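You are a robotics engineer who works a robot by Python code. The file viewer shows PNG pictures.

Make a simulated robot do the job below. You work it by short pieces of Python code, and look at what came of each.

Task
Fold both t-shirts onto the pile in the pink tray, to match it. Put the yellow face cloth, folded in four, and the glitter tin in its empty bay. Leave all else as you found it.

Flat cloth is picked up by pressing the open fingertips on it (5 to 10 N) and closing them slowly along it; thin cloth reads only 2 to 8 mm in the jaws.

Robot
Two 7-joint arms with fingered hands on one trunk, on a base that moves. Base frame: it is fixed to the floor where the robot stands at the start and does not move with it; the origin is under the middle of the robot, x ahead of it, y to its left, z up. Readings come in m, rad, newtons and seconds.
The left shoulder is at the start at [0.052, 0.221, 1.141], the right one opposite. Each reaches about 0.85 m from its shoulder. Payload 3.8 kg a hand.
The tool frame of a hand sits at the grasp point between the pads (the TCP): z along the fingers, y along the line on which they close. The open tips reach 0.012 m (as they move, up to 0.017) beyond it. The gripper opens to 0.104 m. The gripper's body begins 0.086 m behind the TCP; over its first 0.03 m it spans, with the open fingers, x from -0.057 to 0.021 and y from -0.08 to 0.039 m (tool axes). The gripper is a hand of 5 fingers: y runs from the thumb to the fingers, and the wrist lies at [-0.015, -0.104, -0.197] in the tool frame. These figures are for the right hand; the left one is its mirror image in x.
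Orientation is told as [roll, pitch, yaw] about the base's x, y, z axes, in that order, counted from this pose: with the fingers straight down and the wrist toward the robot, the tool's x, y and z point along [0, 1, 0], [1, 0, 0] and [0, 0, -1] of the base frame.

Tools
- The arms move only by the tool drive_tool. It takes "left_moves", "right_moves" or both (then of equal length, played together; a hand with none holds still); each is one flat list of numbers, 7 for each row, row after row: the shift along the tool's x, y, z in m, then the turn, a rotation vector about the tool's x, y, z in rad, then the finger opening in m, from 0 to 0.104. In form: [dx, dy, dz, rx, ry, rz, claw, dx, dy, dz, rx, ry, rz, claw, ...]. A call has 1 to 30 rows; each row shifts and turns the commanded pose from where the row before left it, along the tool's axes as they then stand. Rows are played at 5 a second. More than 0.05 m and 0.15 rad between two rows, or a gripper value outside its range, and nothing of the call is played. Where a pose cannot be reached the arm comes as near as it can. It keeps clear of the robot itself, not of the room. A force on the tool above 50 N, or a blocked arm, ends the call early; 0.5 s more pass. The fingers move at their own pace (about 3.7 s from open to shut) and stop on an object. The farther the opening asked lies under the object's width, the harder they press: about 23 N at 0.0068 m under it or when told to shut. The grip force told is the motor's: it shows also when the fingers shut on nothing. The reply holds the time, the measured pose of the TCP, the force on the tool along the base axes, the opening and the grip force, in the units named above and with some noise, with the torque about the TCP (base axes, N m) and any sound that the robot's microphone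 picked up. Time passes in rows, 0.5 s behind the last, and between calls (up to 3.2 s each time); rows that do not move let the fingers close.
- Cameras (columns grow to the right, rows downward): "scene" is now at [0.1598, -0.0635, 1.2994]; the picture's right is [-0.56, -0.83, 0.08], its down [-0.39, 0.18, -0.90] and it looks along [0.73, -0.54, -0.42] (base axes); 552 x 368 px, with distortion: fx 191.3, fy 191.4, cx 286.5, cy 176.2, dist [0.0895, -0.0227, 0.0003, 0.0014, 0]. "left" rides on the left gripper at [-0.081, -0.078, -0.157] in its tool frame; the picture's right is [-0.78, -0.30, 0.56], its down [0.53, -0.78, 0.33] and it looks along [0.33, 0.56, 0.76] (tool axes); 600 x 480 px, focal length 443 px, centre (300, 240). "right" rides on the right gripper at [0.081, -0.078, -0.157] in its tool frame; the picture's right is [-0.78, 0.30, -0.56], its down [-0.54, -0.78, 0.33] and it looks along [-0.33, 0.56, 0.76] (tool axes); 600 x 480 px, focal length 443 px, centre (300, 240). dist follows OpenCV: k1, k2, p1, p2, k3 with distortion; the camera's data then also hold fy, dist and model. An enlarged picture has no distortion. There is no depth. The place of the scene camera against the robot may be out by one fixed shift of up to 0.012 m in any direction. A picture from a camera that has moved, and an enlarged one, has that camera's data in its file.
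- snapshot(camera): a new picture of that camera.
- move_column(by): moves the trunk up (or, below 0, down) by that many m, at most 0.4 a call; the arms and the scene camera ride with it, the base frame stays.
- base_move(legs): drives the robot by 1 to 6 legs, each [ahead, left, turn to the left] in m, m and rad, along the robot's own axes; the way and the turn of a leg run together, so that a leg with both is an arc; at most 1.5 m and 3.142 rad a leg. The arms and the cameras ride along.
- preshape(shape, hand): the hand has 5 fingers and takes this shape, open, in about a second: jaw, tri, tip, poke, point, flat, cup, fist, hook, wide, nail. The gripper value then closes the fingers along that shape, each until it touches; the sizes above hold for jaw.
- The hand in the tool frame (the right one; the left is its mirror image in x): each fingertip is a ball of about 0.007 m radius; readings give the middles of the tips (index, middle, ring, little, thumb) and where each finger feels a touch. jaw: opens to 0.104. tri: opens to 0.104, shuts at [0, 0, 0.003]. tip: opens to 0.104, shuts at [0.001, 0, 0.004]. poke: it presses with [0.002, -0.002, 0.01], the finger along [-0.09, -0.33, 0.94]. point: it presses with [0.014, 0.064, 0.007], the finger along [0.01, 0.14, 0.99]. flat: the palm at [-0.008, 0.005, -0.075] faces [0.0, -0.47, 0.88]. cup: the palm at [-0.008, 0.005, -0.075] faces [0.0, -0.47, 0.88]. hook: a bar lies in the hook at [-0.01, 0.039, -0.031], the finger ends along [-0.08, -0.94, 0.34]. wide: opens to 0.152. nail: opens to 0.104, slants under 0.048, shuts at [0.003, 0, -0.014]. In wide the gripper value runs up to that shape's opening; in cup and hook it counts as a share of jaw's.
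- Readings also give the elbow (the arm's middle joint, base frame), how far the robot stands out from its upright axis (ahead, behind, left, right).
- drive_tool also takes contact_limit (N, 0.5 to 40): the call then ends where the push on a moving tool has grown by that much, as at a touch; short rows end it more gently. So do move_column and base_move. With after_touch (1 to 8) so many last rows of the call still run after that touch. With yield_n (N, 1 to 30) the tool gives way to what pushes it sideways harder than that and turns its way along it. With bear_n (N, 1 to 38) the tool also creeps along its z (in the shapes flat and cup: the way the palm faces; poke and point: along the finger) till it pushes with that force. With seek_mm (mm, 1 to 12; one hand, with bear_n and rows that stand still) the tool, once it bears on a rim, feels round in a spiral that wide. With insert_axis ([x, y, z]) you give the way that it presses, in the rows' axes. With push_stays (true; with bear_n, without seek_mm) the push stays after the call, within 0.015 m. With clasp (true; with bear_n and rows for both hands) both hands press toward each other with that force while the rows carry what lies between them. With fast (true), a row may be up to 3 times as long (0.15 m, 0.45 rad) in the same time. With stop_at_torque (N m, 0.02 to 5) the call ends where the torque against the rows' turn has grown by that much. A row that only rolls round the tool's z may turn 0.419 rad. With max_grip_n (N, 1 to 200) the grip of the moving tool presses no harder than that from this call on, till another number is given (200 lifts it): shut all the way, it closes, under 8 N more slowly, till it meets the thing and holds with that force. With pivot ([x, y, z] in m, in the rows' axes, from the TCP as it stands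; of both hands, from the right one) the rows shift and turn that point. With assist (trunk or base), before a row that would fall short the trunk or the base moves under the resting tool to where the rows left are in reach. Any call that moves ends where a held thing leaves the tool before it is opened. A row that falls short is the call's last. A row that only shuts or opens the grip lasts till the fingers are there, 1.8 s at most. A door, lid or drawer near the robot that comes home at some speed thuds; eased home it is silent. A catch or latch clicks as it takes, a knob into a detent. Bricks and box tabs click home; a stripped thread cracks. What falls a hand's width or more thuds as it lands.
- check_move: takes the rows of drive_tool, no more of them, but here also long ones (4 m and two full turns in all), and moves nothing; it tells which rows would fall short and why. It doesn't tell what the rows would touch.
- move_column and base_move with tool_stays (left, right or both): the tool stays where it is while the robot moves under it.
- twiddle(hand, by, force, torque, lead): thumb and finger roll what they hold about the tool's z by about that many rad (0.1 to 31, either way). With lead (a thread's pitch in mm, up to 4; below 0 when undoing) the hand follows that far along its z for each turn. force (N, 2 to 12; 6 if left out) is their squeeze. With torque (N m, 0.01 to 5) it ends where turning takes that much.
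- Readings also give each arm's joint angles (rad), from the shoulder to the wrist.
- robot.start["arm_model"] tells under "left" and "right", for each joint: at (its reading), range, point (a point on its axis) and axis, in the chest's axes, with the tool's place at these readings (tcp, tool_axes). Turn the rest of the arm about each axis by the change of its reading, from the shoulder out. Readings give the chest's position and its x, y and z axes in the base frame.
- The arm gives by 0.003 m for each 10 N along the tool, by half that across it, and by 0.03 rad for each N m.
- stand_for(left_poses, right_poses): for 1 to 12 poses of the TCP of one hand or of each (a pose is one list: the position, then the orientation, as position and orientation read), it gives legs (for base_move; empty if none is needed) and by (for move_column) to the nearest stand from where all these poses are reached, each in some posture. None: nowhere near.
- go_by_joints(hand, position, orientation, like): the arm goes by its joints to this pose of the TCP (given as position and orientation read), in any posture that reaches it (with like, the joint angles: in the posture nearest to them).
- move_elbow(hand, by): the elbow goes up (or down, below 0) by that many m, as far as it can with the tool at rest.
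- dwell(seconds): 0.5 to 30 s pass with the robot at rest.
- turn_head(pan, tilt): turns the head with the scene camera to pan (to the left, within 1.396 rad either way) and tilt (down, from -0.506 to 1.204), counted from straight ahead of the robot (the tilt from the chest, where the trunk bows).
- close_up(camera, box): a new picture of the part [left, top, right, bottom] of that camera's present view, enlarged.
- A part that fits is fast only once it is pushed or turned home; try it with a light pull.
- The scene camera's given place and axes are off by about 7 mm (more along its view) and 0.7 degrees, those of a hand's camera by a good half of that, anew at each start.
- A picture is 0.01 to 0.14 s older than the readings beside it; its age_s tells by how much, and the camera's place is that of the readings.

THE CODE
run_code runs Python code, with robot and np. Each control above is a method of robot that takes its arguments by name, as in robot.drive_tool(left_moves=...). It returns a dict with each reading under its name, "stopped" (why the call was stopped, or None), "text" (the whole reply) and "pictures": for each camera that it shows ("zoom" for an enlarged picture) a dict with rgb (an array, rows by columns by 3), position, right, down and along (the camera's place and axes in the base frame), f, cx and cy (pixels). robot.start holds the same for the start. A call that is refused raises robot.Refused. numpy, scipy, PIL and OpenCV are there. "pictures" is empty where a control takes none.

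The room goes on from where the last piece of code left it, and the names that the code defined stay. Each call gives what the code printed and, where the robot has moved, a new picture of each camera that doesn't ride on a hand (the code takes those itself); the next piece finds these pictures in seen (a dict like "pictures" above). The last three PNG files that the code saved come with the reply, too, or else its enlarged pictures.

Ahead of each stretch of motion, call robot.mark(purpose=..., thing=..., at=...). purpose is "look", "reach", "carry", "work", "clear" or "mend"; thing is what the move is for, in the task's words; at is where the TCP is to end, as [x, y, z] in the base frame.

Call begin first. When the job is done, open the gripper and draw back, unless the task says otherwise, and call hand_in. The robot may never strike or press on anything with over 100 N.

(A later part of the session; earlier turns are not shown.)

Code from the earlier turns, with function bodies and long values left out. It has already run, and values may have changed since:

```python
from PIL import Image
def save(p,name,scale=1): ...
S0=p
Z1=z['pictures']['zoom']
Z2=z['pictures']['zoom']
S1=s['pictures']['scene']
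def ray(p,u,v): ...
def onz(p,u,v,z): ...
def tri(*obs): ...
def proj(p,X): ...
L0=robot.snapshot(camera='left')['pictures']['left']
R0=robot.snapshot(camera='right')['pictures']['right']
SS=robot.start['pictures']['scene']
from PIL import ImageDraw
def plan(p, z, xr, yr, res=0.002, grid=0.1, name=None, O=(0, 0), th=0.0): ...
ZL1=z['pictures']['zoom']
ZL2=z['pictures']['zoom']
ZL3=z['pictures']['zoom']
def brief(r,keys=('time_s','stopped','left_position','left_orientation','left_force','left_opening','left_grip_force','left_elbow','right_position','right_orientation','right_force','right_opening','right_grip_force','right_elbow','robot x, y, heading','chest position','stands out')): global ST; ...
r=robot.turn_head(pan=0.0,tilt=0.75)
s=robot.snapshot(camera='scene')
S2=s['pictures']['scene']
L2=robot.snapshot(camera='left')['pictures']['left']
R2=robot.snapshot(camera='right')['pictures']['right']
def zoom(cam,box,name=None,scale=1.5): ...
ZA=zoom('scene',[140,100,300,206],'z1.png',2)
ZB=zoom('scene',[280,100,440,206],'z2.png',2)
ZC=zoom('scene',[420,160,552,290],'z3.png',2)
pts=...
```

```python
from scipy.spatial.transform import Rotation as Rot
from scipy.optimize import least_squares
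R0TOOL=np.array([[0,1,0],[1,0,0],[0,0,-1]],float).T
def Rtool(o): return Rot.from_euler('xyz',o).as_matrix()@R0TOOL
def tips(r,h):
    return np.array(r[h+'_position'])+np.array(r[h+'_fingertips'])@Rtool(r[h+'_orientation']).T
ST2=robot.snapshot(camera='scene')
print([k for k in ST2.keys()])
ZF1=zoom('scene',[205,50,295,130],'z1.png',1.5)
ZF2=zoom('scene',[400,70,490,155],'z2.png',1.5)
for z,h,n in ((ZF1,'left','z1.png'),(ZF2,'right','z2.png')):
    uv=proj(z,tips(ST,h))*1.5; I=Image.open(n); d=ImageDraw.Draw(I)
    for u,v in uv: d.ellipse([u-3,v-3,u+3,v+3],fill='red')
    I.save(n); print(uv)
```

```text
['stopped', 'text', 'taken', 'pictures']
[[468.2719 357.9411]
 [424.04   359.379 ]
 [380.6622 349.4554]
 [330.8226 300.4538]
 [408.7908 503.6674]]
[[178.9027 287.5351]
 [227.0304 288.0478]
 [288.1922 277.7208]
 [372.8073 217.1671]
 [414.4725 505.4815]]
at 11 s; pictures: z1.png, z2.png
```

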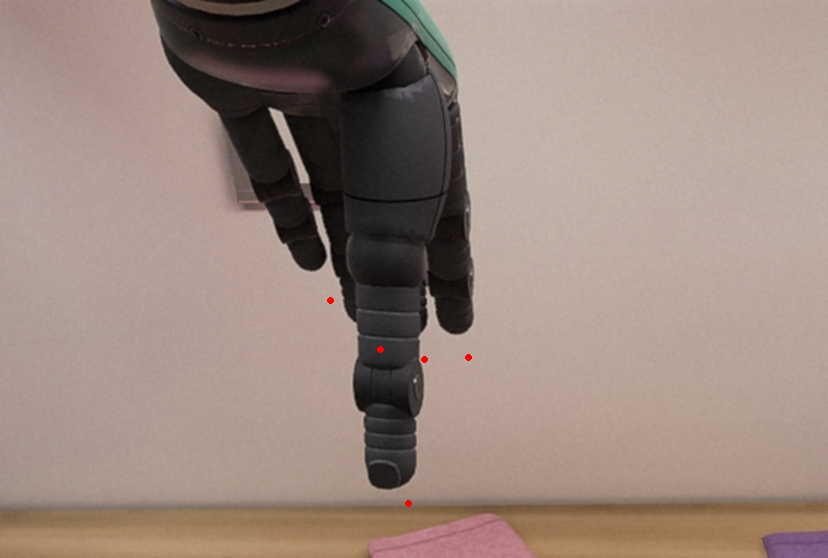

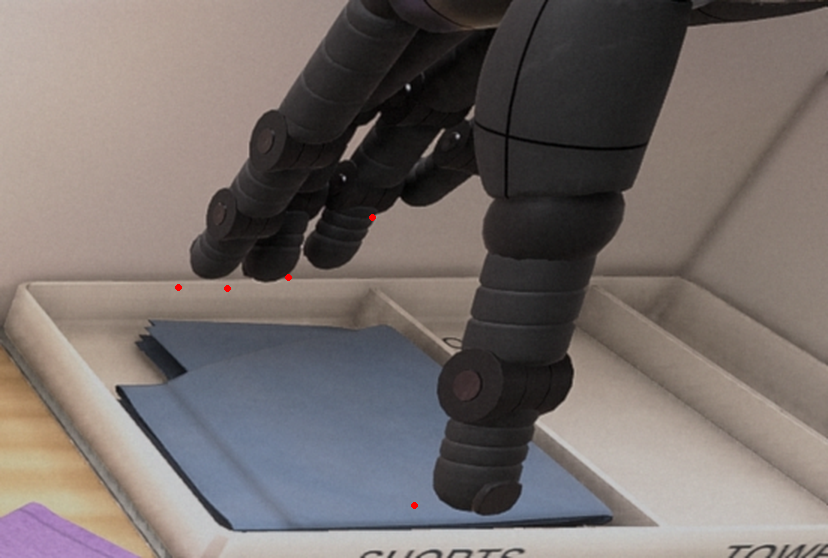

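```python
CAL={c:np.zeros(6) for c in ('scene','left','right')}
def corr(p,cam,cal=None):
    x=(cal or CAL)[cam]
    B=np.stack([p['right'],p['down'],p['along']],1)
    U,_,Vt=np.linalg.svd(B);B=U@Vt
    B2=B@Rot.from_rotvec(x[:3]).as_matrix()
    q=dict(p); q['position']=np.array(p['position'])+B@x[3:]; q['right'],q['down'],q['along']=B2.T
    return q
for v in (SS,S0,S1,S2,Z1,Z2,ZA,ZB,ZC,ZF1,ZF2): v['cam']='scene'
for v in (L0,L2,ZL1,ZL2,ZL3): v['cam']='left'
for v in (R0,R2): v['cam']='right'
# observations: name -> (height class, list)
OBS={}
for k,v in pts.items():
    if k!='bench FL': OBS[k]=('shirt',list(v))
OBS['FR']=('table',[(R0,84,175),(Z1,431,325),(SS,207,265)])
OBS['BR']=('table',[(R0,381,22),(Z1,521,102),(SS,222,171)])
OBS['inner']=('table',[(ZC,280/2,170/2),(Z1,42,174),(ZB,1011/2,621/2),(Z2,453,177)])
OBS['trayBL']=('rim',[(ZC,790/2,119/2),(Z1,163,76),(L0,165,122)])
OBS['trayFL']=('rim',[(ZC,364/2,129/2),(Z1,53,142)])
OBS['divB']=('rim',[(ZL3,556/1.5,217/1.5),(Z1,295,110)])
OBS['pileBR']=(None,[(ZC,1040/2,420/2),(ZL1,585/1.5,86/1.5)])
OBS['pileFR']=(None,[(ZC,695/2,443/2),(ZL1,583/1.5,537/1.5)])
OBS['purple R tip']=('shirt',[(ZB,860/2,416/2),(Z2,389,150)])
OBS['purple R low']=('shirt',[(ZB,719/2,335/2),(Z2,336,151)])
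OBS['purple collar R'][1].append((Z2,341,219))
OBS['purple collar L'][1].append((Z2,281,260))
OBS['purple L sleeve tip'][1].append((Z2,69,333))
tl=tips(ST,'left');tr=tips(ST,'right')
KNOWN=[(ZF1,456/1.5,317/1.5,tl[0]),(ZF1,309/1.5,254/1.5,tl[3]),(ZF1,390/1.5,467/1.5,tl[4]),
(ZF2,215/1.5,255/1.5,tr[0]),(ZF2,268/1.5,257/1.5,tr[1]),(ZF2,329/1.5,246/1.5,tr[2]),(ZF2,418/1.5,188/1.5,tr[3]),(ZF2,475/1.5,478/1.5,tr[4]),
(L2,287,214,tl[0]),(R2,313,214,tr[0])]
def BA(zt_prior=None,verbose=True):
    global CAL,ZT,PT
    names=list(OBS)
    X0=np.array([tri(*OBS[n][1])[0] for n in names])
    def unpack(x):
        return {c:x[6*i:6*i+6] for i,c in enumerate(('scene','left','right'))},x[18],x[19],x[20:].reshape(-1,3)
    def perp(p,u,v,X,cal):
        o,d=ray(corr(p,p['cam'],cal),u,v); return np.cross(X-o,d)
    def res(x):
        cal,zt,zr,X=unpack(x);r=[]
        r+=list(cal['scene'][:3]/0.012)+list(cal['scene'][3:]/np.array([0.008,0.008,0.012]))
        for c in('left','right'): r+=list(cal[c][:3]/0.006)+list(cal[c][3:]/0.004)
        for n,P in zip(names,X):
            cl,ob=OBS[n]
            if cl=='shirt': r.append((P[2]-zt-0.003)/0.0015)
            if cl=='table': r.append((P[2]-zt)/0.001)
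            if cl=='rim': r.append((P[2]-zr)/0.001)
            for p,u,v in ob: r+=list(perp(p,u,v,P,cal)/0.0025)
        for p,u,v,P in KNOWN: r+=list(perp(p,u,v,P,cal)/0.004)
        if zt_prior: r.append((zt-zt_prior)/0.002)
        return np.array(r)
    s=least_squares(res,np.r_[np.zeros(18),0.9,0.93,X0.ravel()],loss='soft_l1')
    CAL,ZT,zr,X=unpack(s.x);PT=dict(zip(names,X))
    print('zt',ZT,'rim',zr,'rms',np.sqrt(np.mean(s.fun**2)));print(CAL)
    if verbose:
        for n,P in PT.items(): print(n,P,[round(1000*np.linalg.norm(perp(p,u,v,P,CAL)),1) for p,u,v in OBS[n][1]])
        print([round(1000*np.linalg.norm(perp(p,u,v,P,CAL)),1) for p,u,v,P in KNOWN])
BA()
```

```text
zt 0.8719204842613955 rim 0.910308731055424 rms 0.3917966856402437
{'scene': array([-0.0026, -0.0013, -0.    ,  0.0008,  0.0044,  0.0162]), 'left': array([ 0.0022, -0.0105,  0.0042, -0.0026,  0.0009, -0.0017]), 'right': array([-0.007 ,  0.0028, -0.0012,  0.0025,  0.0016,  0.0014])}
pink near sleeve tip [0.073  0.6295 0.8749] [np.float64(1.8), np.float64(1.9)]
pink near sleeve low [0.0139 0.7199 0.875 ] [np.float64(0.5), np.float64(0.5)]
pink far sleeve tip [0.2893 1.0917 0.875 ] [np.float64(1.5), np.float64(1.3)]
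pink collar far [0.3    0.8612 0.8748] [np.float64(1.3), np.float64(0.9)]
pink collar near [0.2555 0.7651 0.8748] [np.float64(0.6), np.float64(0.4)]
purple L sleeve tip [0.2982 0.6865 0.875 ] [np.float64(2.2), np.float64(0.2), np.float64(0.6), np.float64(1.4)]
purple L sleeve low [0.3746 0.7587 0.8748] [np.float64(0.7), np.float64(0.6), np.float64(0.1)]
purple L hem [0.4708 0.9795 0.875 ] [np.float64(1.8), np.float64(1.6)]
purple R hem [0.7842 0.8925 0.8749] [np.float64(0.2), np.float64(0.2)]
purple collar L [0.4642 0.5243 0.8747] [np.float64(2.6), np.float64(0.8), np.float64(1.5)]
purple collar R [0.5664 0.4959 0.8751] [np.float64(1.1), np.float64(0.8), np.float64(1.2)]
FR [ 0.5433 -0.1276  0.8719] [np.float64(1.1), np.float64(1.2), np.float64(2.4)]
BR [ 1.082  -0.3278  0.8719] [np.float64(0.4), np.float64(3.1), np.float64(5.4)]
inner [0.7257 0.3764 0.8719] [np.float64(0.5), np.float64(1.2), np.float64(1.0), np.float64(1.4)]
trayBL [1.0098 0.2686 0.9104] [np.float64(1.9), np.float64(0.6), np.float64(1.5)]
trayFL [0.7551 0.3632 0.9103] [np.float64(0.7), np.float64(0.8)]
divB [0.9176 0.0355 0.9102] [np.float64(1.4), np.float64(1.9)]
pileBR [0.8984 0.0889 0.9004] [np.float64(2.7), np.float64(2.7)]
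pileFR [0.7189 0.1481 0.9072] [np.float64(1.1), np.float64(1.1)]
purple R tip [0.786  0.5455 0.8749] [np.float64(1.4), np.float64(1.4)]
purple R low [0.7626 0.6517 0.8751] [np.float64(1.0), np.float64(1.5)]
[np.float64(3.3), np.float64(4.7), np.float64(2.5), np.float64(1.3), np.float64(2.2), np.float64(1.6), np.float64(3.2), np.float64(1.7), np.float64(1.9), np.float64(2.7)]
at 11 s; pictures: none, as the robot has not moved
```

```python
TH=1.22; OW=np.array([0.7257,0.3764,0.0])
RW=Rot.from_euler('z',TH).as_matrix()
def W2B(p): return OW+np.array(p,float)@RW.T
def B2W(p): return (np.array(p,float)-OW)@RW
def C(p): return corr(p,p['cam'])
def planW(p,z,xr,yr,res=0.001,grid=0.05,name=None): return plan(C(p),z,xr,yr,res,grid,name,O=OW[:2],th=TH)
def onW(p,u,v,z): return B2W(onz(C(p),u,v,z))
ZD=zoom('scene',[135,105,440,210]); ZD['cam']='scene'
Ia=planW(ZA,0.875,(-0.05,0.7),(0.55,1.25),name='p0.png')
Ib=planW(ZB,0.875,(-0.05,0.7),(-0.1,0.6),name='p1.png')
planW(S2,0.0,(-1.0,0.7),(-0.6,1.4),0.002,0.1,name='p2.png')
for n,P in PT.items(): print(n,B2W(P))
print('robot',B2W([0,0,0]))
for n,(u,v) in {'hem near':(180,498),'hem far':(378,217),'armpit near':(600,517),'armpit far':(715,226),'far sleeve low':(705,196),'sh near':(848,494),'sh far':(896,247),'benchFL':(21,657),'benchBL':(338,168)}.items(): print('pink',n,onW(ZA,u/2,v/2,0.875))
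for n,(u,v) in {'armpitL':(204,388),'armpitR':(678,356),'shL':(295,535),'shR':(741,497),'benchBR':(675,153)}.items(): print('purple',n,onW(ZB,u/2,v/2,0.875))
for n,(u,v) in {'FL':(462,188),'FR':(695,443),'BR':(1040,420),'BL':(752,163),'collarL':(833,217),'collarR':(1003,355)}.items(): print('pile',n,onW(ZC,u/2,v/2,0.903))
```

```text
pink near sleeve tip [0.0134 0.6999 0.8749]
pink near sleeve low [0.078  0.7865 0.875 ]
pink far sleeve tip [0.5217 0.6556 0.875 ]
pink collar far [0.309  0.5663 0.8748]
pink collar near [0.2035 0.5751 0.8748]
purple L sleeve tip [0.1443 0.508  0.875 ]
purple L sleeve low [0.2384 0.4611 0.8748]
purple L hem [0.4788 0.4466 0.875 ]
purple R hem [0.5048 0.1225 0.8749]
purple collar L [0.049  0.2964 0.8747]
purple collar R [0.0575 0.1906 0.8751]
FR [-0.536  -0.002   0.8719]
BR [-0.5389 -0.5767  0.8719]
inner [-0.      0.      0.8719]
trayBL [-0.0036 -0.3038  0.9104]
trayFL [-0.0023 -0.0321  0.9103]
divB [-0.2542 -0.2974  0.9102]
pileBR [-0.2107 -0.261   0.9004]
pileFR [-0.2168 -0.0721  0.9072]
purple R tip [0.1795 0.0014 0.8749]
purple R low [0.2712 0.0599 0.8751]
robot [-0.6029  0.5522  0.    ]
pink hem near [0.1352 1.0265 0.875 ]
pink hem far [0.4595 1.0034 0.875 ]
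pink armpit near [0.1093 0.7689 0.875 ]
pink armpit far [0.4368 0.7395 0.875 ]
pink far sleeve low [0.4824 0.7528 0.875 ]
pink sh near [0.1246 0.6219 0.875 ]
pink sh far [0.4018 0.5993 0.875 ]
pink benchFL [0.0092 1.0608 0.875 ]
pink benchBL [0.5381 1.0591 0.875 ]
purple armpitL [0.2226 0.4246 0.875 ]
purple armpitR [0.2466 0.0975 0.875 ]
purple shL [0.0804 0.387  0.875 ]
purple shR [0.104  0.1114 0.875 ]
purple benchBR [ 0.5257 -0.003   0.875 ]
pile FL [-0.0459 -0.0708  0.903 ]
pile FR [-0.2158 -0.076   0.903 ]
pile BR [-0.2093 -0.261   0.903 ]
pile BL [-0.032  -0.2632  0.903 ]
pile collarL [-0.0758 -0.2747  0.903 ]
pile collarR [-0.1714 -0.2805  0.903 ]
at 11 s; pictures: p0.png, p1.png, p2.png
```

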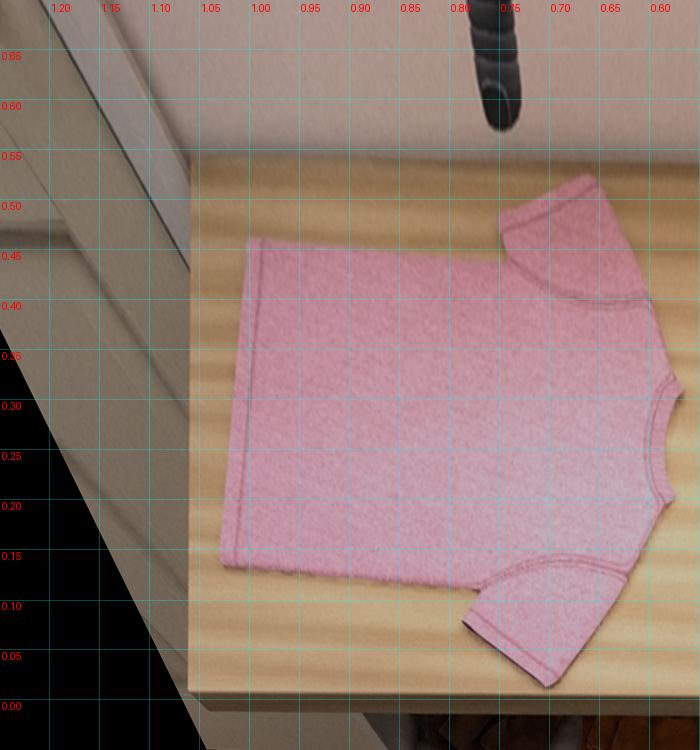

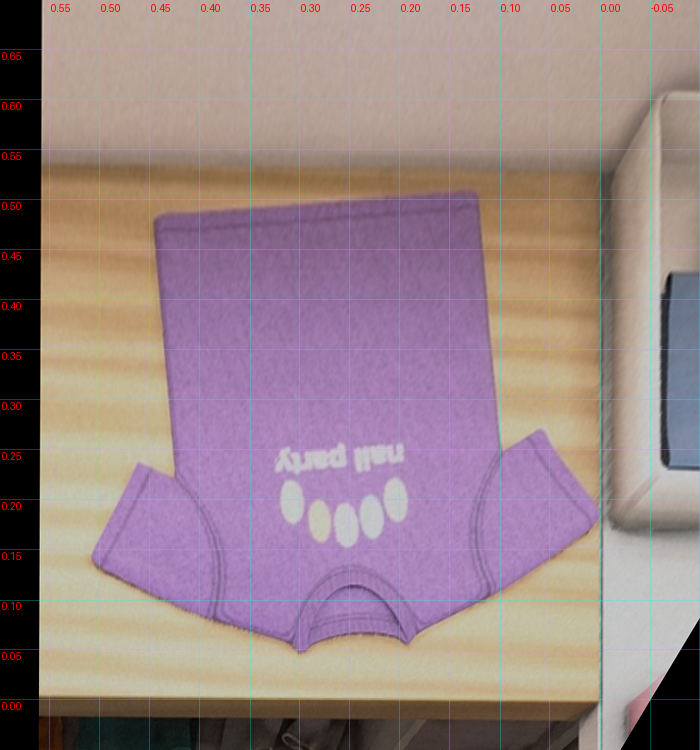

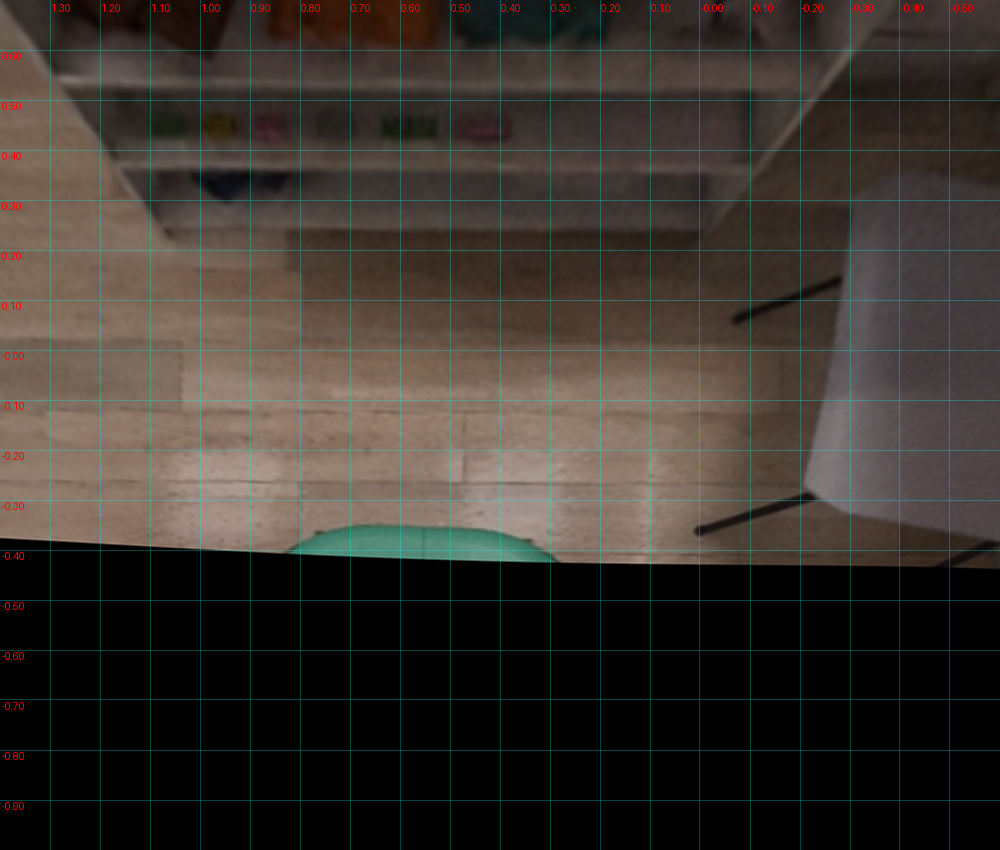

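```python
robot.mark(purpose="look", thing="room between the robot and the bench", at=[0.136,0.558,1.227])
r=robot.turn_head(pan=0.0,tilt=1.1); brief(r,('chest position','head pan, tilt'))
def snap(cam,name=None,scale=1):
    p=robot.snapshot(camera=cam)['pictures'][cam]; p['cam']=cam
    if name: save(p,name,scale)
    return p
def zoom(cam,box,name=None,scale=1.5):
    z=robot.close_up(camera=cam,box=[int(round(b)) for b in box])['pictures']['zoom']; z['cam']=cam
    if name: save(z,name,scale)
    return z
S3=snap('scene','scene3.png',2)
def poseW(p,rpy): return list(W2B(p))+[rpy[0],rpy[1],rpy[2]+TH]
def rpyB(rpy): return [rpy[0],rpy[1],rpy[2]+TH]
for pitch in (0,):
    res=robot.stand_for(left_poses=[poseW([0.15,1.0,0.875],[0,0,0]),poseW([0.45,0.985,0.875],[0,pitch,0])],right_poses=[poseW([0.06,0.73,0.875],[0,0,0]),poseW([0.49,0.70,0.875],[0,pitch,0])])
    print(res['text'])
```

```text
chest position [-0.0096, -0.0243, 1.3196]
head pan, tilt [0.0, 1.101]
legs: [[0.45, 0.3, 0.0]]
by: 0.0
at 12 s; pictures: scene, scene3.png
```

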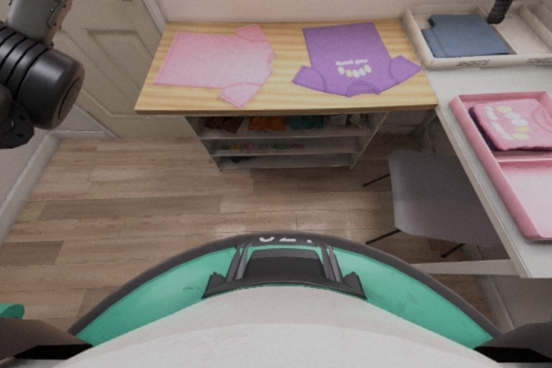

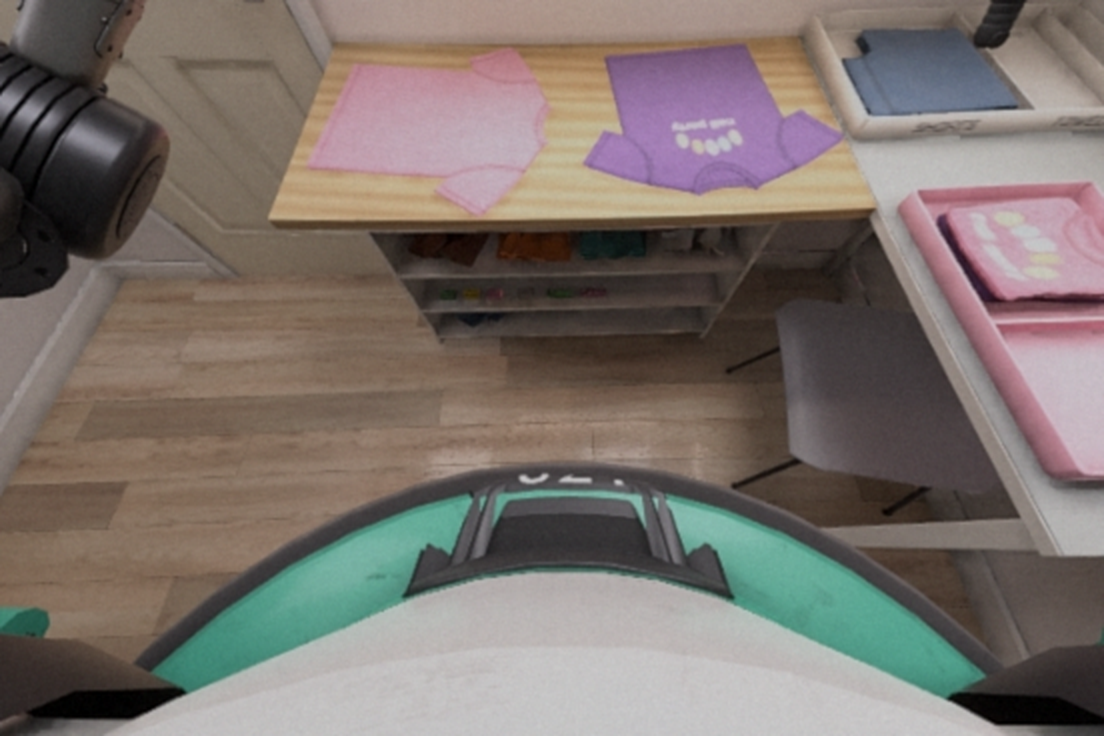

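```python
o,d=ray(C(S3),286,231); print('chest ray', B2W(o), d@RW, 'x at table height', (B2W(o)+ (d@RW)*(0.87-o[2])/d[2])[0]-B2W([0,0,0])[0])
X,e=tri((C(S1),308/2,25/2),(C(S2),201/2,20/2)); print('shelf corner',B2W(X),e)
for n,(u,v) in {'chair leg1':(728,371),'chair leg2':(734,486),'shelfL':(440,341),'shelfR':(703,336),'door':(238,278),'wallcorner':(120,280),'wall':(0,490)}.items(): print(n,onW(S3,u/2,v/2,0))
for n,(a,b) in {'seat c1':((778,308),(783,466)),'seat c2':((790,452),(832,650))}.items():
    print(n,B2W(tri((C(S3),a[0]/2,a[1]/2),(C(S2),b[0]/2,b[1]/2))[0]))
print('seat',B2W(tri((C(S0),614/2,493/2),(C(S2),832/2,652/2))[0]),B2W(tri((C(S0),503/2,392/2),(C(S2),783/2,468/2))[0]))
AM=robot.start['arm_model']
def fk(h,q):
    m=AM[h]; R=np.eye(3); t=np.zeros(3); P=[]; A=[]
    for i in range(7):
        p=np.array(m['point'][i]); a=np.array(m['axis'][i]); a=a/np.linalg.norm(a)
        P.append(R@p+t); A.append(R@a)
        Ri=Rot.from_rotvec(a*(q[i]-m['at'][i])).as_matrix()
        t=t+R@(p-Ri@p); R=R@Ri
    return R@np.array(m['tcp'])+t, R@np.array(m['tool_axes']).T, np.array(P), np.array(A)
def chest(r): return np.array(r['chest position']),np.array(r['chest axes']).T
r=robot.start
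cp,cR=chest(ST)
for h in('left','right'):
    p,R,P,A=fk(h,ST[h+'_joint angles']); print(cp+cR@p,ST[h+'_position'],cp+cR@P[3],ST[h+'_elbow'], np.abs(cR@R-Rtool(ST[h+'_orientation'])).max())
def ik(h,p,R,q0,w=0.02):
    rg=np.array(AM[h]['range']); q0=np.clip(q0,rg[:,0]+0.03,rg[:,1]-0.03)
    def f(q):
        pp,RR,_,_=fk(h,q); return np.r_[(pp-p)*10,Rot.from_matrix(RR@R.T).as_rotvec()*2,w*(q-q0)]
    s=least_squares(f,q0,bounds=(rg[:,0]+0.02,rg[:,1]-0.02),max_nfev=60)
    return s.x,np.linalg.norm(s.fun[:3])/10,np.linalg.norm(s.fun[3:6])/2
def chest_at(z,stand):
    k=(z-1.147)/(1.319-1.147); x=0.0129+k*(-0.0384); pit=0.1476+k*(0.0135-0.1476)
    Rz=Rot.from_euler('z',stand[2]).as_matrix()
    return np.array([stand[0],stand[1],0])+Rz@np.array([x,0,z]), Rz@Rot.from_euler('y',pit).as_matrix()
def tryW(h,p,rpy,z,stand,q0=None):
    cp,cR=chest_at(z,stand)
    q,e,er=ik(h,cR.T@(np.array(p)-cp),cR.T@Rtool(rpy),np.array(ST[h+'_joint angles']) if q0 is None else q0)
    el=cp+cR@fk(h,q)[2][3]
    return q,e,er,el
for z in (1.32,1.24,1.17):
  for sx in (-0.34,-0.22):
    print('z',z,'sx',sx)
    for h,p in (('left',[0.16,0.98,0.88]),('right',[0.06,0.72,0.88]),('left',[0.43,0.96,0.88]),('right',[0.47,0.68,0.88])):
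        q,e,er,el=tryW(h,p,[0,0,-0.09],z,(sx,0.86,-0.0))
        print(' ',h,p,np.round(q,2),round(e,3),round(er,3),np.round(el,2))
```

```text
chest ray [-0.5223  0.5483  1.3975] [ 0.1761 -0.0023 -0.9844] x at table height 0.17493415873552043
shelf corner [0.271  1.0483 1.3646] [0.001052116700160927, 0.0010521167001609746]
chair leg1 [ 0.0572 -0.0762  0.    ]
chair leg2 [-0.3645 -0.0025  0.    ]
shelfL [0.2302 1.0682 0.    ]
shelfR [ 0.2154 -0.009   0.    ]
door [0.5617 1.9412 0.    ]
wallcorner [0.5599 2.3967 0.    ]
wall [-0.2691  2.3977  0.    ]
seat c1 [ 0.026  -0.0168  0.5054]
seat c2 [-0.3235 -0.0132  0.3688]
seat [-0.3296  0.0152  0.4208] [ 0.0156 -0.0126  0.5213]
[0.1371 0.5573 1.2287] [0.1371, 0.5574, 1.2276] [-0.1697  0.3763  1.2382] [-0.1701, 0.3771, 1.2378] 0.0008020623618495786
[0.3923 0.2993 1.2588] [0.3922, 0.3, 1.2583] [ 0.4546 -0.1199  1.4741] [0.4551, -0.1201, 1.4741] 0.0012960704010652234
z 1.32 sx -0.34
  left [0.16, 0.98, 0.88] [ 0.56  0.61 -0.97  1.67  0.31 -1.07  0.86] 0.0 0.0 [-0.18  1.23  1.11]
  right [0.06, 0.72, 0.88] [-1.13  2.55  0.38  2.15  0.37 -0.71  2.31] 0.051 0.133 [-0.09  0.48  1.4 ]
  left [0.43, 0.96, 0.88] [ 1.13 -0.06 -0.97  0.19  0.64 -0.44  0.32] 0.059 0.165 [-0.06  1.04  1.21]
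  right [0.47, 0.68, 0.88] [-1.13  2.55  0.49  1.47  0.66 -0.25  1.9 ] 0.236 0.256 [-0.09  0.49  1.4 ]
z 1.32 sx -0.22
  left [0.16, 0.98, 0.88] [ 0.39  0.84 -1.09  2.08  0.14 -1.16  1.13] 0.0 0.0 [-0.11  1.28  1.13]
  right [0.06, 0.72, 0.88] [-1.13  2.55  0.27  2.43  0.2  -0.92  2.49] 0.047 0.162 [0.03 0.48 1.4 ]
  left [0.43, 0.96, 0.88] [ 0.9   0.18 -0.93  0.81  0.47 -0.82  0.52] 0.0 0.0 [0.03 1.11 1.15]
  right [0.47, 0.68, 0.88] [-1.13  2.55  0.45  1.59  0.64 -0.31  1.94] 0.157 0.183 [0.03 0.49 1.4 ]
z 1.24 sx -0.34
  left [0.16, 0.98, 0.88] [ 0.65  0.68 -0.89  1.91  0.4  -1.28  0.85] 0.0 0.0 [-0.16  1.25  1.05]
  right [0.06, 0.72, 0.88] [-1.13  2.48  0.62  2.27  0.55 -1.06  2.12] 0.0 0.0 [-0.07  0.47  1.3 ]
  left [0.43, 0.96, 0.88] [ 1.31 -0.06 -0.94  0.19  0.72 -0.63  0.23] 0.025 0.093 [-0.03  1.04  1.16]
  right [0.47, 0.68, 0.88] [-1.13  2.55  0.63  1.37  0.96 -0.3   1.53] 0.163 0.267 [-0.06  0.49  1.3 ]
z 1.24 sx -0.22
  left [0.16, 0.98, 0.88] [ 0.5   0.91 -0.99  2.32  0.27 -1.37  1.11] 0.0 0.0 [-0.09  1.3   1.06]
  right [0.06, 0.72, 0.88] [-1.13  2.55  0.53  2.49  0.51 -1.19  2.31] 0.024 0.087 [0.05 0.49 1.3 ]
  left [0.43, 0.96, 0.88] [ 0.96  0.32 -0.88  1.18  0.48 -1.09  0.57] 0.0 0.0 [0.04 1.15 1.07]
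  right [0.47, 0.68, 0.88] [-1.13  2.55  0.62  1.51  0.97 -0.4   1.56] 0.08 0.161 [0.06 0.49 1.3 ]
z 1.17 sx -0.34
  left [0.16, 0.98, 0.88] [ 0.75  0.7  -0.79  2.07  0.48 -1.48  0.83] 0.0 0.0 [-0.14  1.25  0.98]
  right [0.06, 0.72, 0.88] [-0.86  2.38  0.67  2.43  0.76 -1.1   1.99] 0.0 0.0 [-0.09  0.45  1.27]
  left [0.43, 0.96, 0.88] [ 1.48 -0.08 -0.81  0.2   0.66 -0.83  0.18] 0.006 0.027 [-0.01  1.04  1.12]
  right [0.47, 0.68, 0.88] [-1.13  2.55  0.81  1.28  1.2  -0.4   1.21] 0.108 0.259 [-0.04  0.49  1.22]
z 1.17 sx -0.22
  left [0.16, 0.98, 0.88] [ 0.59  0.91 -0.85  2.49  0.41 -1.57  1.07] 0.0 0.0 [-0.07  1.3   1.  ]
  right [0.06, 0.72, 0.88] [-1.08  2.55  0.9   2.49  0.99 -1.43  2.08] 0.047 0.224 [0.07 0.49 1.24]
  left [0.43, 0.96, 0.88] [ 1.05  0.37 -0.83  1.38  0.51 -1.29  0.59] 0.0 0.0 [0.06 1.17 1.01]
  right [0.47, 0.68, 0.88] [-1.13  2.55  0.84  1.42  1.22 -0.61  1.23] 0.029 0.094 [0.08 0.49 1.22]
at 12 s; pictures: none, as the robot has not moved
```

```python
QN=np.array([0.65,0.68,-0.89,1.91,0.4,-1.28,0.85])
print(AM['left']['axis'],AM['right']['axis'])
QR=None
for sg in ([1,1,1,1,1,1,1],[1,1,-1,1,-1,1,-1],[1,1,-1,1,-1,-1,-1]):
    q=QN*np.array(sg); print(sg,fk('left',QN)[0],fk('right',q)[0],fk('right',q)[2][3])
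for z in (1.26,1.21):
  for sx in (-0.28,-0.24):
    print('z',z,'sx',sx)
    for h,p in (('left',[0.16,0.98,0.88]),('right',[0.06,0.72,0.88]),('right',[0.14,0.72,1.0]),('left',[0.43,0.96,0.88]),('right',[0.47,0.68,0.88])):
        q,e,er,el=tryW(h,p,[0,0,-0.09],z,(sx,0.86,-0.0),QN)
        print(' ',h,p,np.round(q,2),round(e,3),round(er,3),np.round(el,2))
X,e=tri((C(SS),212,57),(C(S0),0,0)) 
```

```text
[[0.0, -1.0, 0.0], [0.0252, 0.0, 0.9997], [-0.8522, -0.5227, 0.0215], [0.2471, -0.4384, -0.8641], [-0.3118, 0.8084, -0.4993], [-0.5775, -0.5786, -0.576], [-0.7062, 0.0001, 0.708]] [[0.0, -1.0, 0.0], [-0.9859, 0.0, -0.1675], [-0.0643, -0.9234, 0.3785], [-0.515, 0.3556, 0.78], [0.679, 0.7246, 0.118], [0.5575, -0.6135, 0.5592], [0.7122, 0.0075, -0.7019]]
[1, 1, 1, 1, 1, 1, 1] [ 0.5332  0.1174 -0.3223] [ 0.5332 -0.1174 -0.3222] [ 0.2007 -0.3869 -0.1807]
[1, 1, -1, 1, -1, 1, -1] [ 0.5332  0.1174 -0.3223] [ 0.2255 -0.7813  0.0859] [ 0.1832 -0.4225 -0.1578]
[1, 1, -1, 1, -1, -1, -1] [ 0.5332  0.1174 -0.3223] [ 0.1699 -0.416   0.3006] [ 0.1832 -0.4225 -0.1578]
z 1.26 sx -0.28
  left [0.16, 0.98, 0.88] [ 0.51  0.78 -0.92  2.08  0.3  -1.28  0.96] 0.0 0.0 [-0.14  1.27  1.06]
  right [0.06, 0.72, 0.88] [ 0.29  0.93 -0.95  2.39  0.08 -1.45  1.27] 0.0 0.0 [-0.19  0.42  1.07]
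  right [0.14, 0.72, 1.0] [ 0.63  0.8  -0.77  2.32  0.46 -1.69  1.08] 0.0 0.0 [-0.12  0.44  1.09]
  left [0.43, 0.96, 0.88] [ 1.15  0.05 -0.86  0.51  0.56 -0.82  0.34] 0.0 0.001 [0.02 1.07 1.14]
  right [0.47, 0.68, 0.88] [ 1.27  0.02 -0.86  0.2   0.61 -0.66  0.35] 0.014 0.05 [0.03 0.65 1.17]
z 1.26 sx -0.24
  left [0.16, 0.98, 0.88] [ 0.44  0.84 -0.94  2.21  0.25 -1.31  1.03] 0.0 0.0 [-0.12  1.28  1.07]
  right [0.06, 0.72, 0.88] [ 0.23  0.99 -1.01  2.49 -0.01 -1.48  1.35] 0.0 0.0 [-0.17  0.41  1.08]
  right [0.14, 0.72, 1.0] [ 0.56  0.86 -0.77  2.46  0.44 -1.73  1.14] 0.0 0.0 [-0.09  0.43  1.09]
  left [0.43, 0.96, 0.88] [ 1.    0.24 -0.91  0.96  0.5  -0.98  0.52] 0.0 0.0 [0.03 1.13 1.1 ]
  right [0.47, 0.68, 0.88] [ 1.1   0.21 -0.86  0.66  0.51 -0.89  0.5 ] 0.0 0.0 [0.05 0.6  1.13]
z 1.21 sx -0.28
  left [0.16, 0.98, 0.88] [ 0.59  0.8  -0.86  2.2   0.38 -1.42  0.95] 0.0 0.0 [-0.12  1.27  1.02]
  right [0.06, 0.72, 0.88] [ 0.42  0.93 -0.92  2.49  0.21 -1.61  1.26] 0.007 0.021 [-0.16  0.42  1.03]
  right [0.14, 0.72, 1.0] [ 0.76  0.77 -0.69  2.38  0.56 -1.84  1.06] 0.0 0.0 [-0.09  0.45  1.04]
  left [0.43, 0.96, 0.88] [ 1.16  0.17 -0.86  0.83  0.55 -1.02  0.43] 0.0 0.0 [0.02 1.11 1.08]
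  right [0.47, 0.68, 0.88] [ 1.32  0.08 -0.8   0.37  0.56 -0.87  0.36] 0.0 0.001 [0.04 0.64 1.13]
z 1.21 sx -0.24
  left [0.16, 0.98, 0.88] [ 0.51  0.86 -0.87  2.34  0.34 -1.45  1.02] 0.0 0.0 [-0.1   1.29  1.02]
  right [0.06, 0.72, 0.88] [ 0.53  0.9  -1.09  2.49  0.2  -1.72  1.34] 0.027 0.097 [-0.1   0.43  1.03]
  right [0.14, 0.72, 1.0] [ 0.73  0.8  -0.7   2.49  0.58 -1.91  1.13] 0.004 0.019 [-0.06  0.44  1.04]
  left [0.43, 0.96, 0.88] [ 1.05  0.3  -0.88  1.15  0.52 -1.13  0.55] 0.0 0.0 [0.04 1.15 1.06]
  right [0.47, 0.68, 0.88] [ 1.12  0.31 -0.83  0.92  0.51 -1.07  0.55] 0.0 0.0 [0.05 0.57 1.08]
at 12 s; pictures: none, as the robot has not moved
```

```python
from scipy.spatial.transform import Slerp
def upd(r):
    global ST
    if 'left_position' in r: ST=r
    return r
def cur(h):
    return B2W(ST[h+'_position']), RW.T@Rtool(ST[h+'_orientation'])
def rpyW(R): return Rot.from_matrix(R@R0TOOL.T).as_euler('xyz')
def standW():
    x,y,t=ST['robot x, y, heading']; p=B2W([x,y,0]); return np.array([p[0],p[1],t-TH])
def show(r=None):
    r=r or ST
    print('t',r.get('time_s'),'stopped',r.get('stopped'),'stand',standW(),'chest z',r['chest position'][2])
    for h in('left','right'):
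        p,R=cur(h); print(' ',h,p,'rpy',np.round(rpyW(R),3),'F',np.round(np.array(r[h+'_force'])@RW,1),'open',r[h+'_opening'],'grip',r[h+'_grip_force'],'elb',np.round(B2W(r[h+'_elbow']),2))
    extra=[l for l in r['text'].split('\n') if not any(l.startswith(k) for k in ('time_s','left_position','right_position','left_orientation','right_orientation','left_force:','right_force:','left_ft','right_ft','left_opening','right_opening','left_grip_force','right_grip_force','left_shape','right_shape','left_fingertips','right_fingertips','left_joint','right_joint','left_elbow','right_elbow','trunk','robot x','stands out','chest','head pan'))]
    if extra: print('  |',' | '.join(extra))
def to_rows(start,poses):
    p,R=start; out=[]
    for q,Q,g in poses:
        d=R.T@(np.array(q)-p); rv=Rot.from_matrix(R.T@Q).as_rotvec()
        out+=[float(x) for x in (*d,*rv,g)]; p,R=np.array(q),Q
    return out
from scipy.interpolate import PchipInterpolator
def path(h,wps,g0=None,smooth=True,start=None):
    # wps: list of (n_rows, pos, rpy, opening); smooth through the waypoints
    p,R=start or cur(h)
    g0=min(ST[h+'_opening'],0.104) if g0 is None else g0
    T=[0];P=[p];Rs=[R];G=[g0]
    for n,q,rpy,g in wps:
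        T.append(T[-1]+n);P.append(P[-1] if q is None else np.array(q,float));Rs.append(Rs[-1] if rpy is None else (Rtool(rpy) if np.ndim(rpy)==1 else rpy));G.append(G[-1] if g is None else g)
    t=np.arange(1,T[-1]+1)
    Pi=PchipInterpolator(T,np.array(P))(t) if smooth and len(T)>2 else np.stack([np.interp(t,T,np.array(P)[:,i]) for i in range(3)],1)
    Ri=Slerp(T,Rot.from_matrix(np.array(Rs)))(t).as_matrix()
    Gi=np.interp(t,T,G)
    return list(zip(Pi,Ri,Gi))
def mk(L=None,R=None):
    kw={}
    if L is not None: kw['left_moves']=to_rows(cur('left'),L)
    if R is not None: kw['right_moves']=to_rows(cur('right'),R)
    return kw
def check(L=None,R=None):
    r=robot.check_move(**mk(L,R)); print(r['text']); return r
def drive(L=None,R=None,quiet=False,**kw):
    r=upd(robot.drive_tool(**mk(L,R),**kw))
    if not quiet: show(r)
    return r
def mark(purpose,thing,atW): robot.mark(purpose=purpose,thing=thing,at=[float(x) for x in W2B(atW)])
def leg_to(tx,ty,tt):
    s=standW(); dth=tt-s[2]; d=np.array([tx-s[0],ty-s[1]])
    c,sn=np.cos(s[2]),np.sin(s[2]); loc=np.array([c*d[0]+sn*d[1],-sn*d[0]+c*d[1]])
    if abs(dth)>1e-4:
        V=np.array([[np.sin(dth),-(1-np.cos(dth))],[1-np.cos(dth),np.sin(dth)]])/dth
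        loc=np.linalg.solve(V,loc)
    return [float(loc[0]),float(loc[1]),float(dth)]
def relW(f,l,z):
    s=standW();c,sn=np.cos(s[2]),np.sin(s[2]); return np.array([s[0]+c*f-sn*l,s[1]+sn*f+c*l,z])
mark('reach','pink t-shirt, near side',[0.06,0.72,0.88])
upd(robot.move_column(by=-0.07)); show()
s=standW()
pr=relW(0.35,-0.135,0.98)
q,e,er,el=tryW('right',pr,[0,0,s[2]-0.07],ST['chest position'][2],s,QN); print(q,e,er,el)
upd(robot.go_by_joints(hand='right',position=[float(x) for x in W2B(pr)],orientation=rpyB([0,0,s[2]-0.07]),like=[float(x) for x in q])); show()
print(ST['right_joint angles'])
```

```text
t 13.8 stopped None stand [-0.6046  0.5526 -0.035 ] chest z 1.2481
  left [-0.0317  0.6147  1.1586] rpy [-0.004  0.011 -0.036] F [-0.3 -0.3 -0.2] open 0.1036 grip 0.1 elb [-0.3   0.81  1.13]
  right [-0.1857  0.2866  1.1895] rpy [ 0.002  0.002 -0.028] F [-0.1  0.1 -0.2] open 0.1036 grip 0.1 elb [-0.56  0.08  1.39]
[ 0.5941  0.8603 -0.8453  2.4933  0.4368 -1.7701  1.1872] 0.009965293030556151 0.04297815205683823 [-0.4688  0.1195  1.0762]
Traceback (most recent call last):
  File "code16", line 63, in <module>
    upd(robot.go_by_joints(hand='right',position=[float(x) for x in W2B(pr)],orientation=rpyB([0,0,s[2]-0.07]),like=[float(x) for x in q])); show()
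        ~~~~~~~~~~~~~~~~~~^^^^^^^^^^^^^^^^^^^^^^^^^^^^^^^^^^^^^^^^^^^^^^^^^^^^^^^^^^^^^^^^^^^^^^^^^^^^^^^^^^^^^^^^^^^^^^^^^^^^^^^^^^^^^^^^
Refused: it found no way there; nothing moved
at 14 s; pictures: scene
```

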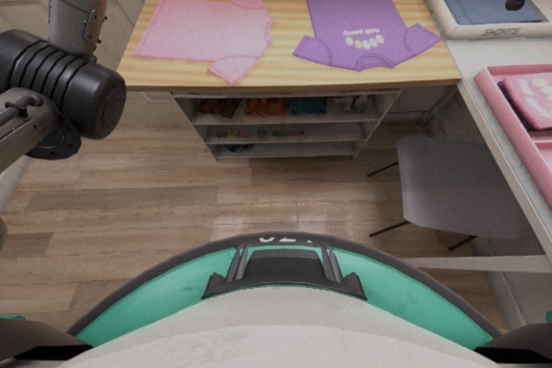

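```python
print(ST['chest position'],ST['chest axes'])
def tryNow(h,p,rpy,q0=QN,stand=None):
    cp,cR=chest(ST); cp=B2W(cp); cR=RW.T@cR
    if stand is not None:
        s=standW(); Rz=Rot.from_euler('z',stand[2]-s[2]).as_matrix()
        cp=np.array([stand[0],stand[1],0])+Rz@(cp-np.array([s[0],s[1],0])); cR=Rz@cR
    q,e,er=ik(h,cR.T@(np.array(p)-cp),cR.T@(Rtool(rpy) if np.ndim(rpy)==1 else rpy),q0)
    return q,e,er,cp+cR@fk(h,q)[2][3]
s=standW()
pr=relW(0.395,-0.135,0.97)
q,e,er,el=tryNow('right',pr,[0,0,s[2]-0.07]); print(q,e,er,el)
pl=relW(0.47,0.135,0.97)
check(L=path('left',[(8,pl,[0,0,s[2]-0.07],0.045)]),R=path('right',[(8,pr,[0,0,s[2]-0.07],0.045)]))
```

```text
[-0.0052, -0.0137, 1.2481] [[0.3764, 0.925, -0.0515], [-0.9262, 0.377, 0.0003], [0.0197, 0.0476, 0.9987]]
[ 0.5577  0.8318 -0.8038  2.3851  0.4013 -1.6649  1.1124] 1.2141231707195737e-05 4.535325682642208e-05 [-0.4721  0.1243  1.0703]
every row is in reach
left fingertips at the last pose, as now bent (base frame): [[0.08, 0.534, 0.966], [0.066, 0.542, 0.965], [0.051, 0.55, 0.969], [0.036, 0.554, 0.988], [0.024, 0.431, 0.967]]
right fingertips at the last pose, as now bent (base frame): [[0.292, 0.368, 0.966], [0.307, 0.361, 0.965], [0.323, 0.353, 0.969], [0.335, 0.345, 0.988], [0.246, 0.26, 0.967]]
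at 14 s; pictures: scene
```

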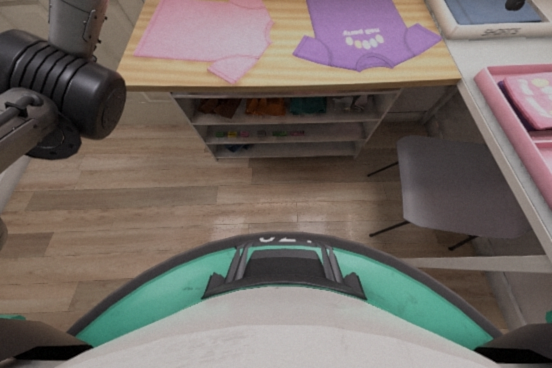

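```python
drive(L=path('left',[(10,pl,[0,0,s[2]-0.07],0.04)]),R=path('right',[(10,pr,[0,0,s[2]-0.07],0.04)]))
for h in('left','right'): print(ST[h+'_joint angles'],ST[h+'_fingertips'])
```

```text
t 16.3 stopped None stand [-0.6047  0.5526 -0.037 ] chest z 1.2486
  left [-0.1306  0.6716  0.9697] rpy [-0.002 -0.005 -0.108] F [ 0.2 -0.2  0. ] open 0.0414 grip 1.1 elb [-0.44  0.91  1.02]
  right [-0.2156  0.4053  0.9686] rpy [-0.004  0.004 -0.101] F [-0.1 -0.3  0. ] open 0.0411 grip 1.7 elb [-0.39  0.15  1.37]
  | left joints allow a turn about the tool's z of: [3.84, -0.698] | right joints allow a turn about the tool's z of: [0.698, -2.618]
[0.449, 0.546, -0.517, 2.129, 0.354, -1.588, 0.632] [[-0.0063, 0.0272, 0.0034], [0.0108, 0.0268, 0.004], [0.0274, 0.0286, 0.0007], [0.0423, 0.0296, -0.0122], [0.0, -0.0289, 0.0029]]
[-0.883, 2.447, 0.646, 2.384, 0.817, -1.03, 1.972] [[0.0058, 0.0261, 0.0039], [-0.011, 0.0274, 0.0036], [-0.0271, 0.0281, 0.0005], [-0.0431, 0.0293, -0.0121], [-0.0002, -0.029, 0.0036]]
at 16 s; pictures: scene
```

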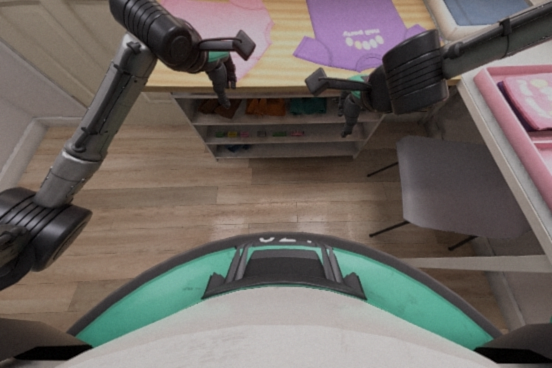

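```python
upd(robot.move_elbow(hand='right',by=-0.28)); show(); print(ST['right_joint angles'])
```

```text
t 17.4 stopped None stand [-0.6047  0.5525 -0.035 ] chest z 1.2474
  left [-0.1312  0.6715  0.9694] rpy [-0.002 -0.004 -0.106] F [-0.1  0.1  0.3] open 0.0414 grip 0.0 elb [-0.44  0.91  1.02]
  right [-0.2153  0.4042  0.9688] rpy [-0.005  0.003 -0.1  ] F [ 0.   0.2 -0.2] open 0.0411 grip 0.1 elb [-0.4   0.11  1.3 ]
  | right hand out of reach, approached as far as the arm can: row 1
[-1.148, 2.246, 0.915, 2.386, 0.771, -1.206, 1.772]
at 17 s; pictures: scene
```

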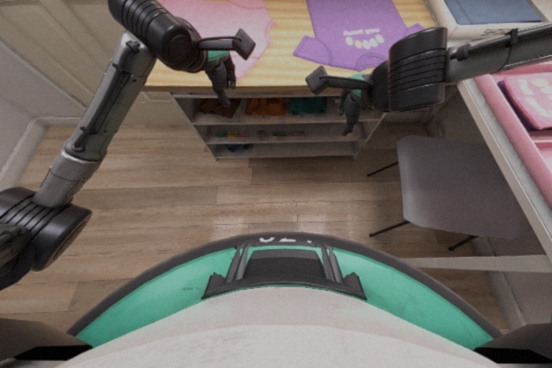

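```python
s=standW()
pr=relW(0.40,-0.135,1.0)
q,e,er,el=tryNow('right',pr,[0,0,s[2]-0.07]); print(q,e,er,el)
# preview the straight joint path
cp,cR=chest(ST); q0=np.array(ST['right_joint angles'])
for k in np.linspace(0,1,6):
    p,R,P,A=fk('right',q0+(q-q0)*k); print(np.round(B2W(cp+cR@p),3),np.round(B2W(cp+cR@P[3]),3))
upd(robot.go_by_joints(hand='right',position=[float(x) for x in W2B(pr)],orientation=rpyB([0,0,s[2]-0.07]),like=[float(x) for x in q])); show()
print(ST['right_joint angles'])
```

```text
[ 0.6276  0.8095 -0.7622  2.3941  0.4783 -1.7387  1.0919] 1.2821558326088787e-05 4.142738898986648e-05 [-0.4571  0.1285  1.0759]
[-0.215  0.404  0.97 ] [-0.4    0.111  1.302]
[-0.195  0.249  1.001] [-0.485  0.063  1.31 ]
[-0.22   0.171  1.002] [-0.554  0.039  1.264]
[-0.235  0.187  0.977] [-0.574  0.044  1.185]
[-0.222  0.278  0.968] [-0.537  0.074  1.111]
[-0.21   0.404  1.   ] [-0.457  0.128  1.076]
t 21.1 stopped None stand [-0.6047  0.5525 -0.035 ] chest z 1.2483
  left [-0.1309  0.6713  0.9694] rpy [-0.002 -0.004 -0.106] F [-0.2 -0.3 -0.1] open 0.0414 grip 0.1 elb [-0.44  0.91  1.02]
  right [-0.2101  0.4031  1.    ] rpy [-0.     0.003 -0.107] F [-0.2 -0.1 -0.2] open 0.0411 grip 0.2 elb [-0.46  0.13  1.07]
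[0.604, 0.791, -0.74, 2.391, 0.464, -1.751, 1.073]
at 21 s; pictures: scene
```

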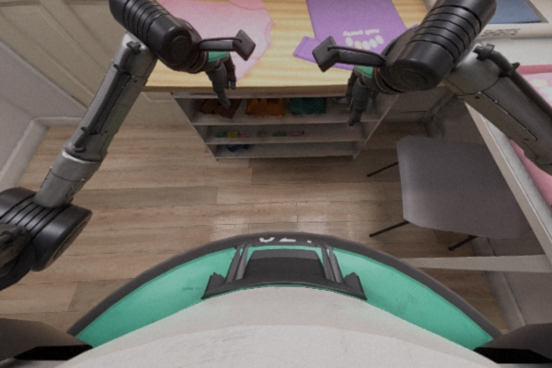

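```python
upd(robot.base_move(legs=[leg_to(-0.32,0.865,-0.03)])); show()
upd(robot.turn_head(pan=0.0,tilt=0.85))
S4=snap('scene','scene.png',2)
L4=snap('left','left.png'); R4=snap('right','right.png')
```

```text
t 23.9 stopped None stand [-0.3208  0.8639 -0.027 ] chest z 1.2483
  left [0.1501 0.9863 0.9697] rpy [ 0.003  0.002 -0.099] F [ 0.1 -0.5  0.2] open 0.0414 grip 0.1 elb [-0.16  1.22  1.02]
  right [0.0731 0.7174 0.9999] rpy [ 0.001  0.003 -0.101] F [-0.2 -0.2 -0.1] open 0.0411 grip 0.0 elb [-0.17  0.45  1.07]
at 25 s; pictures: scene, scene.png, left.png, right.png
```

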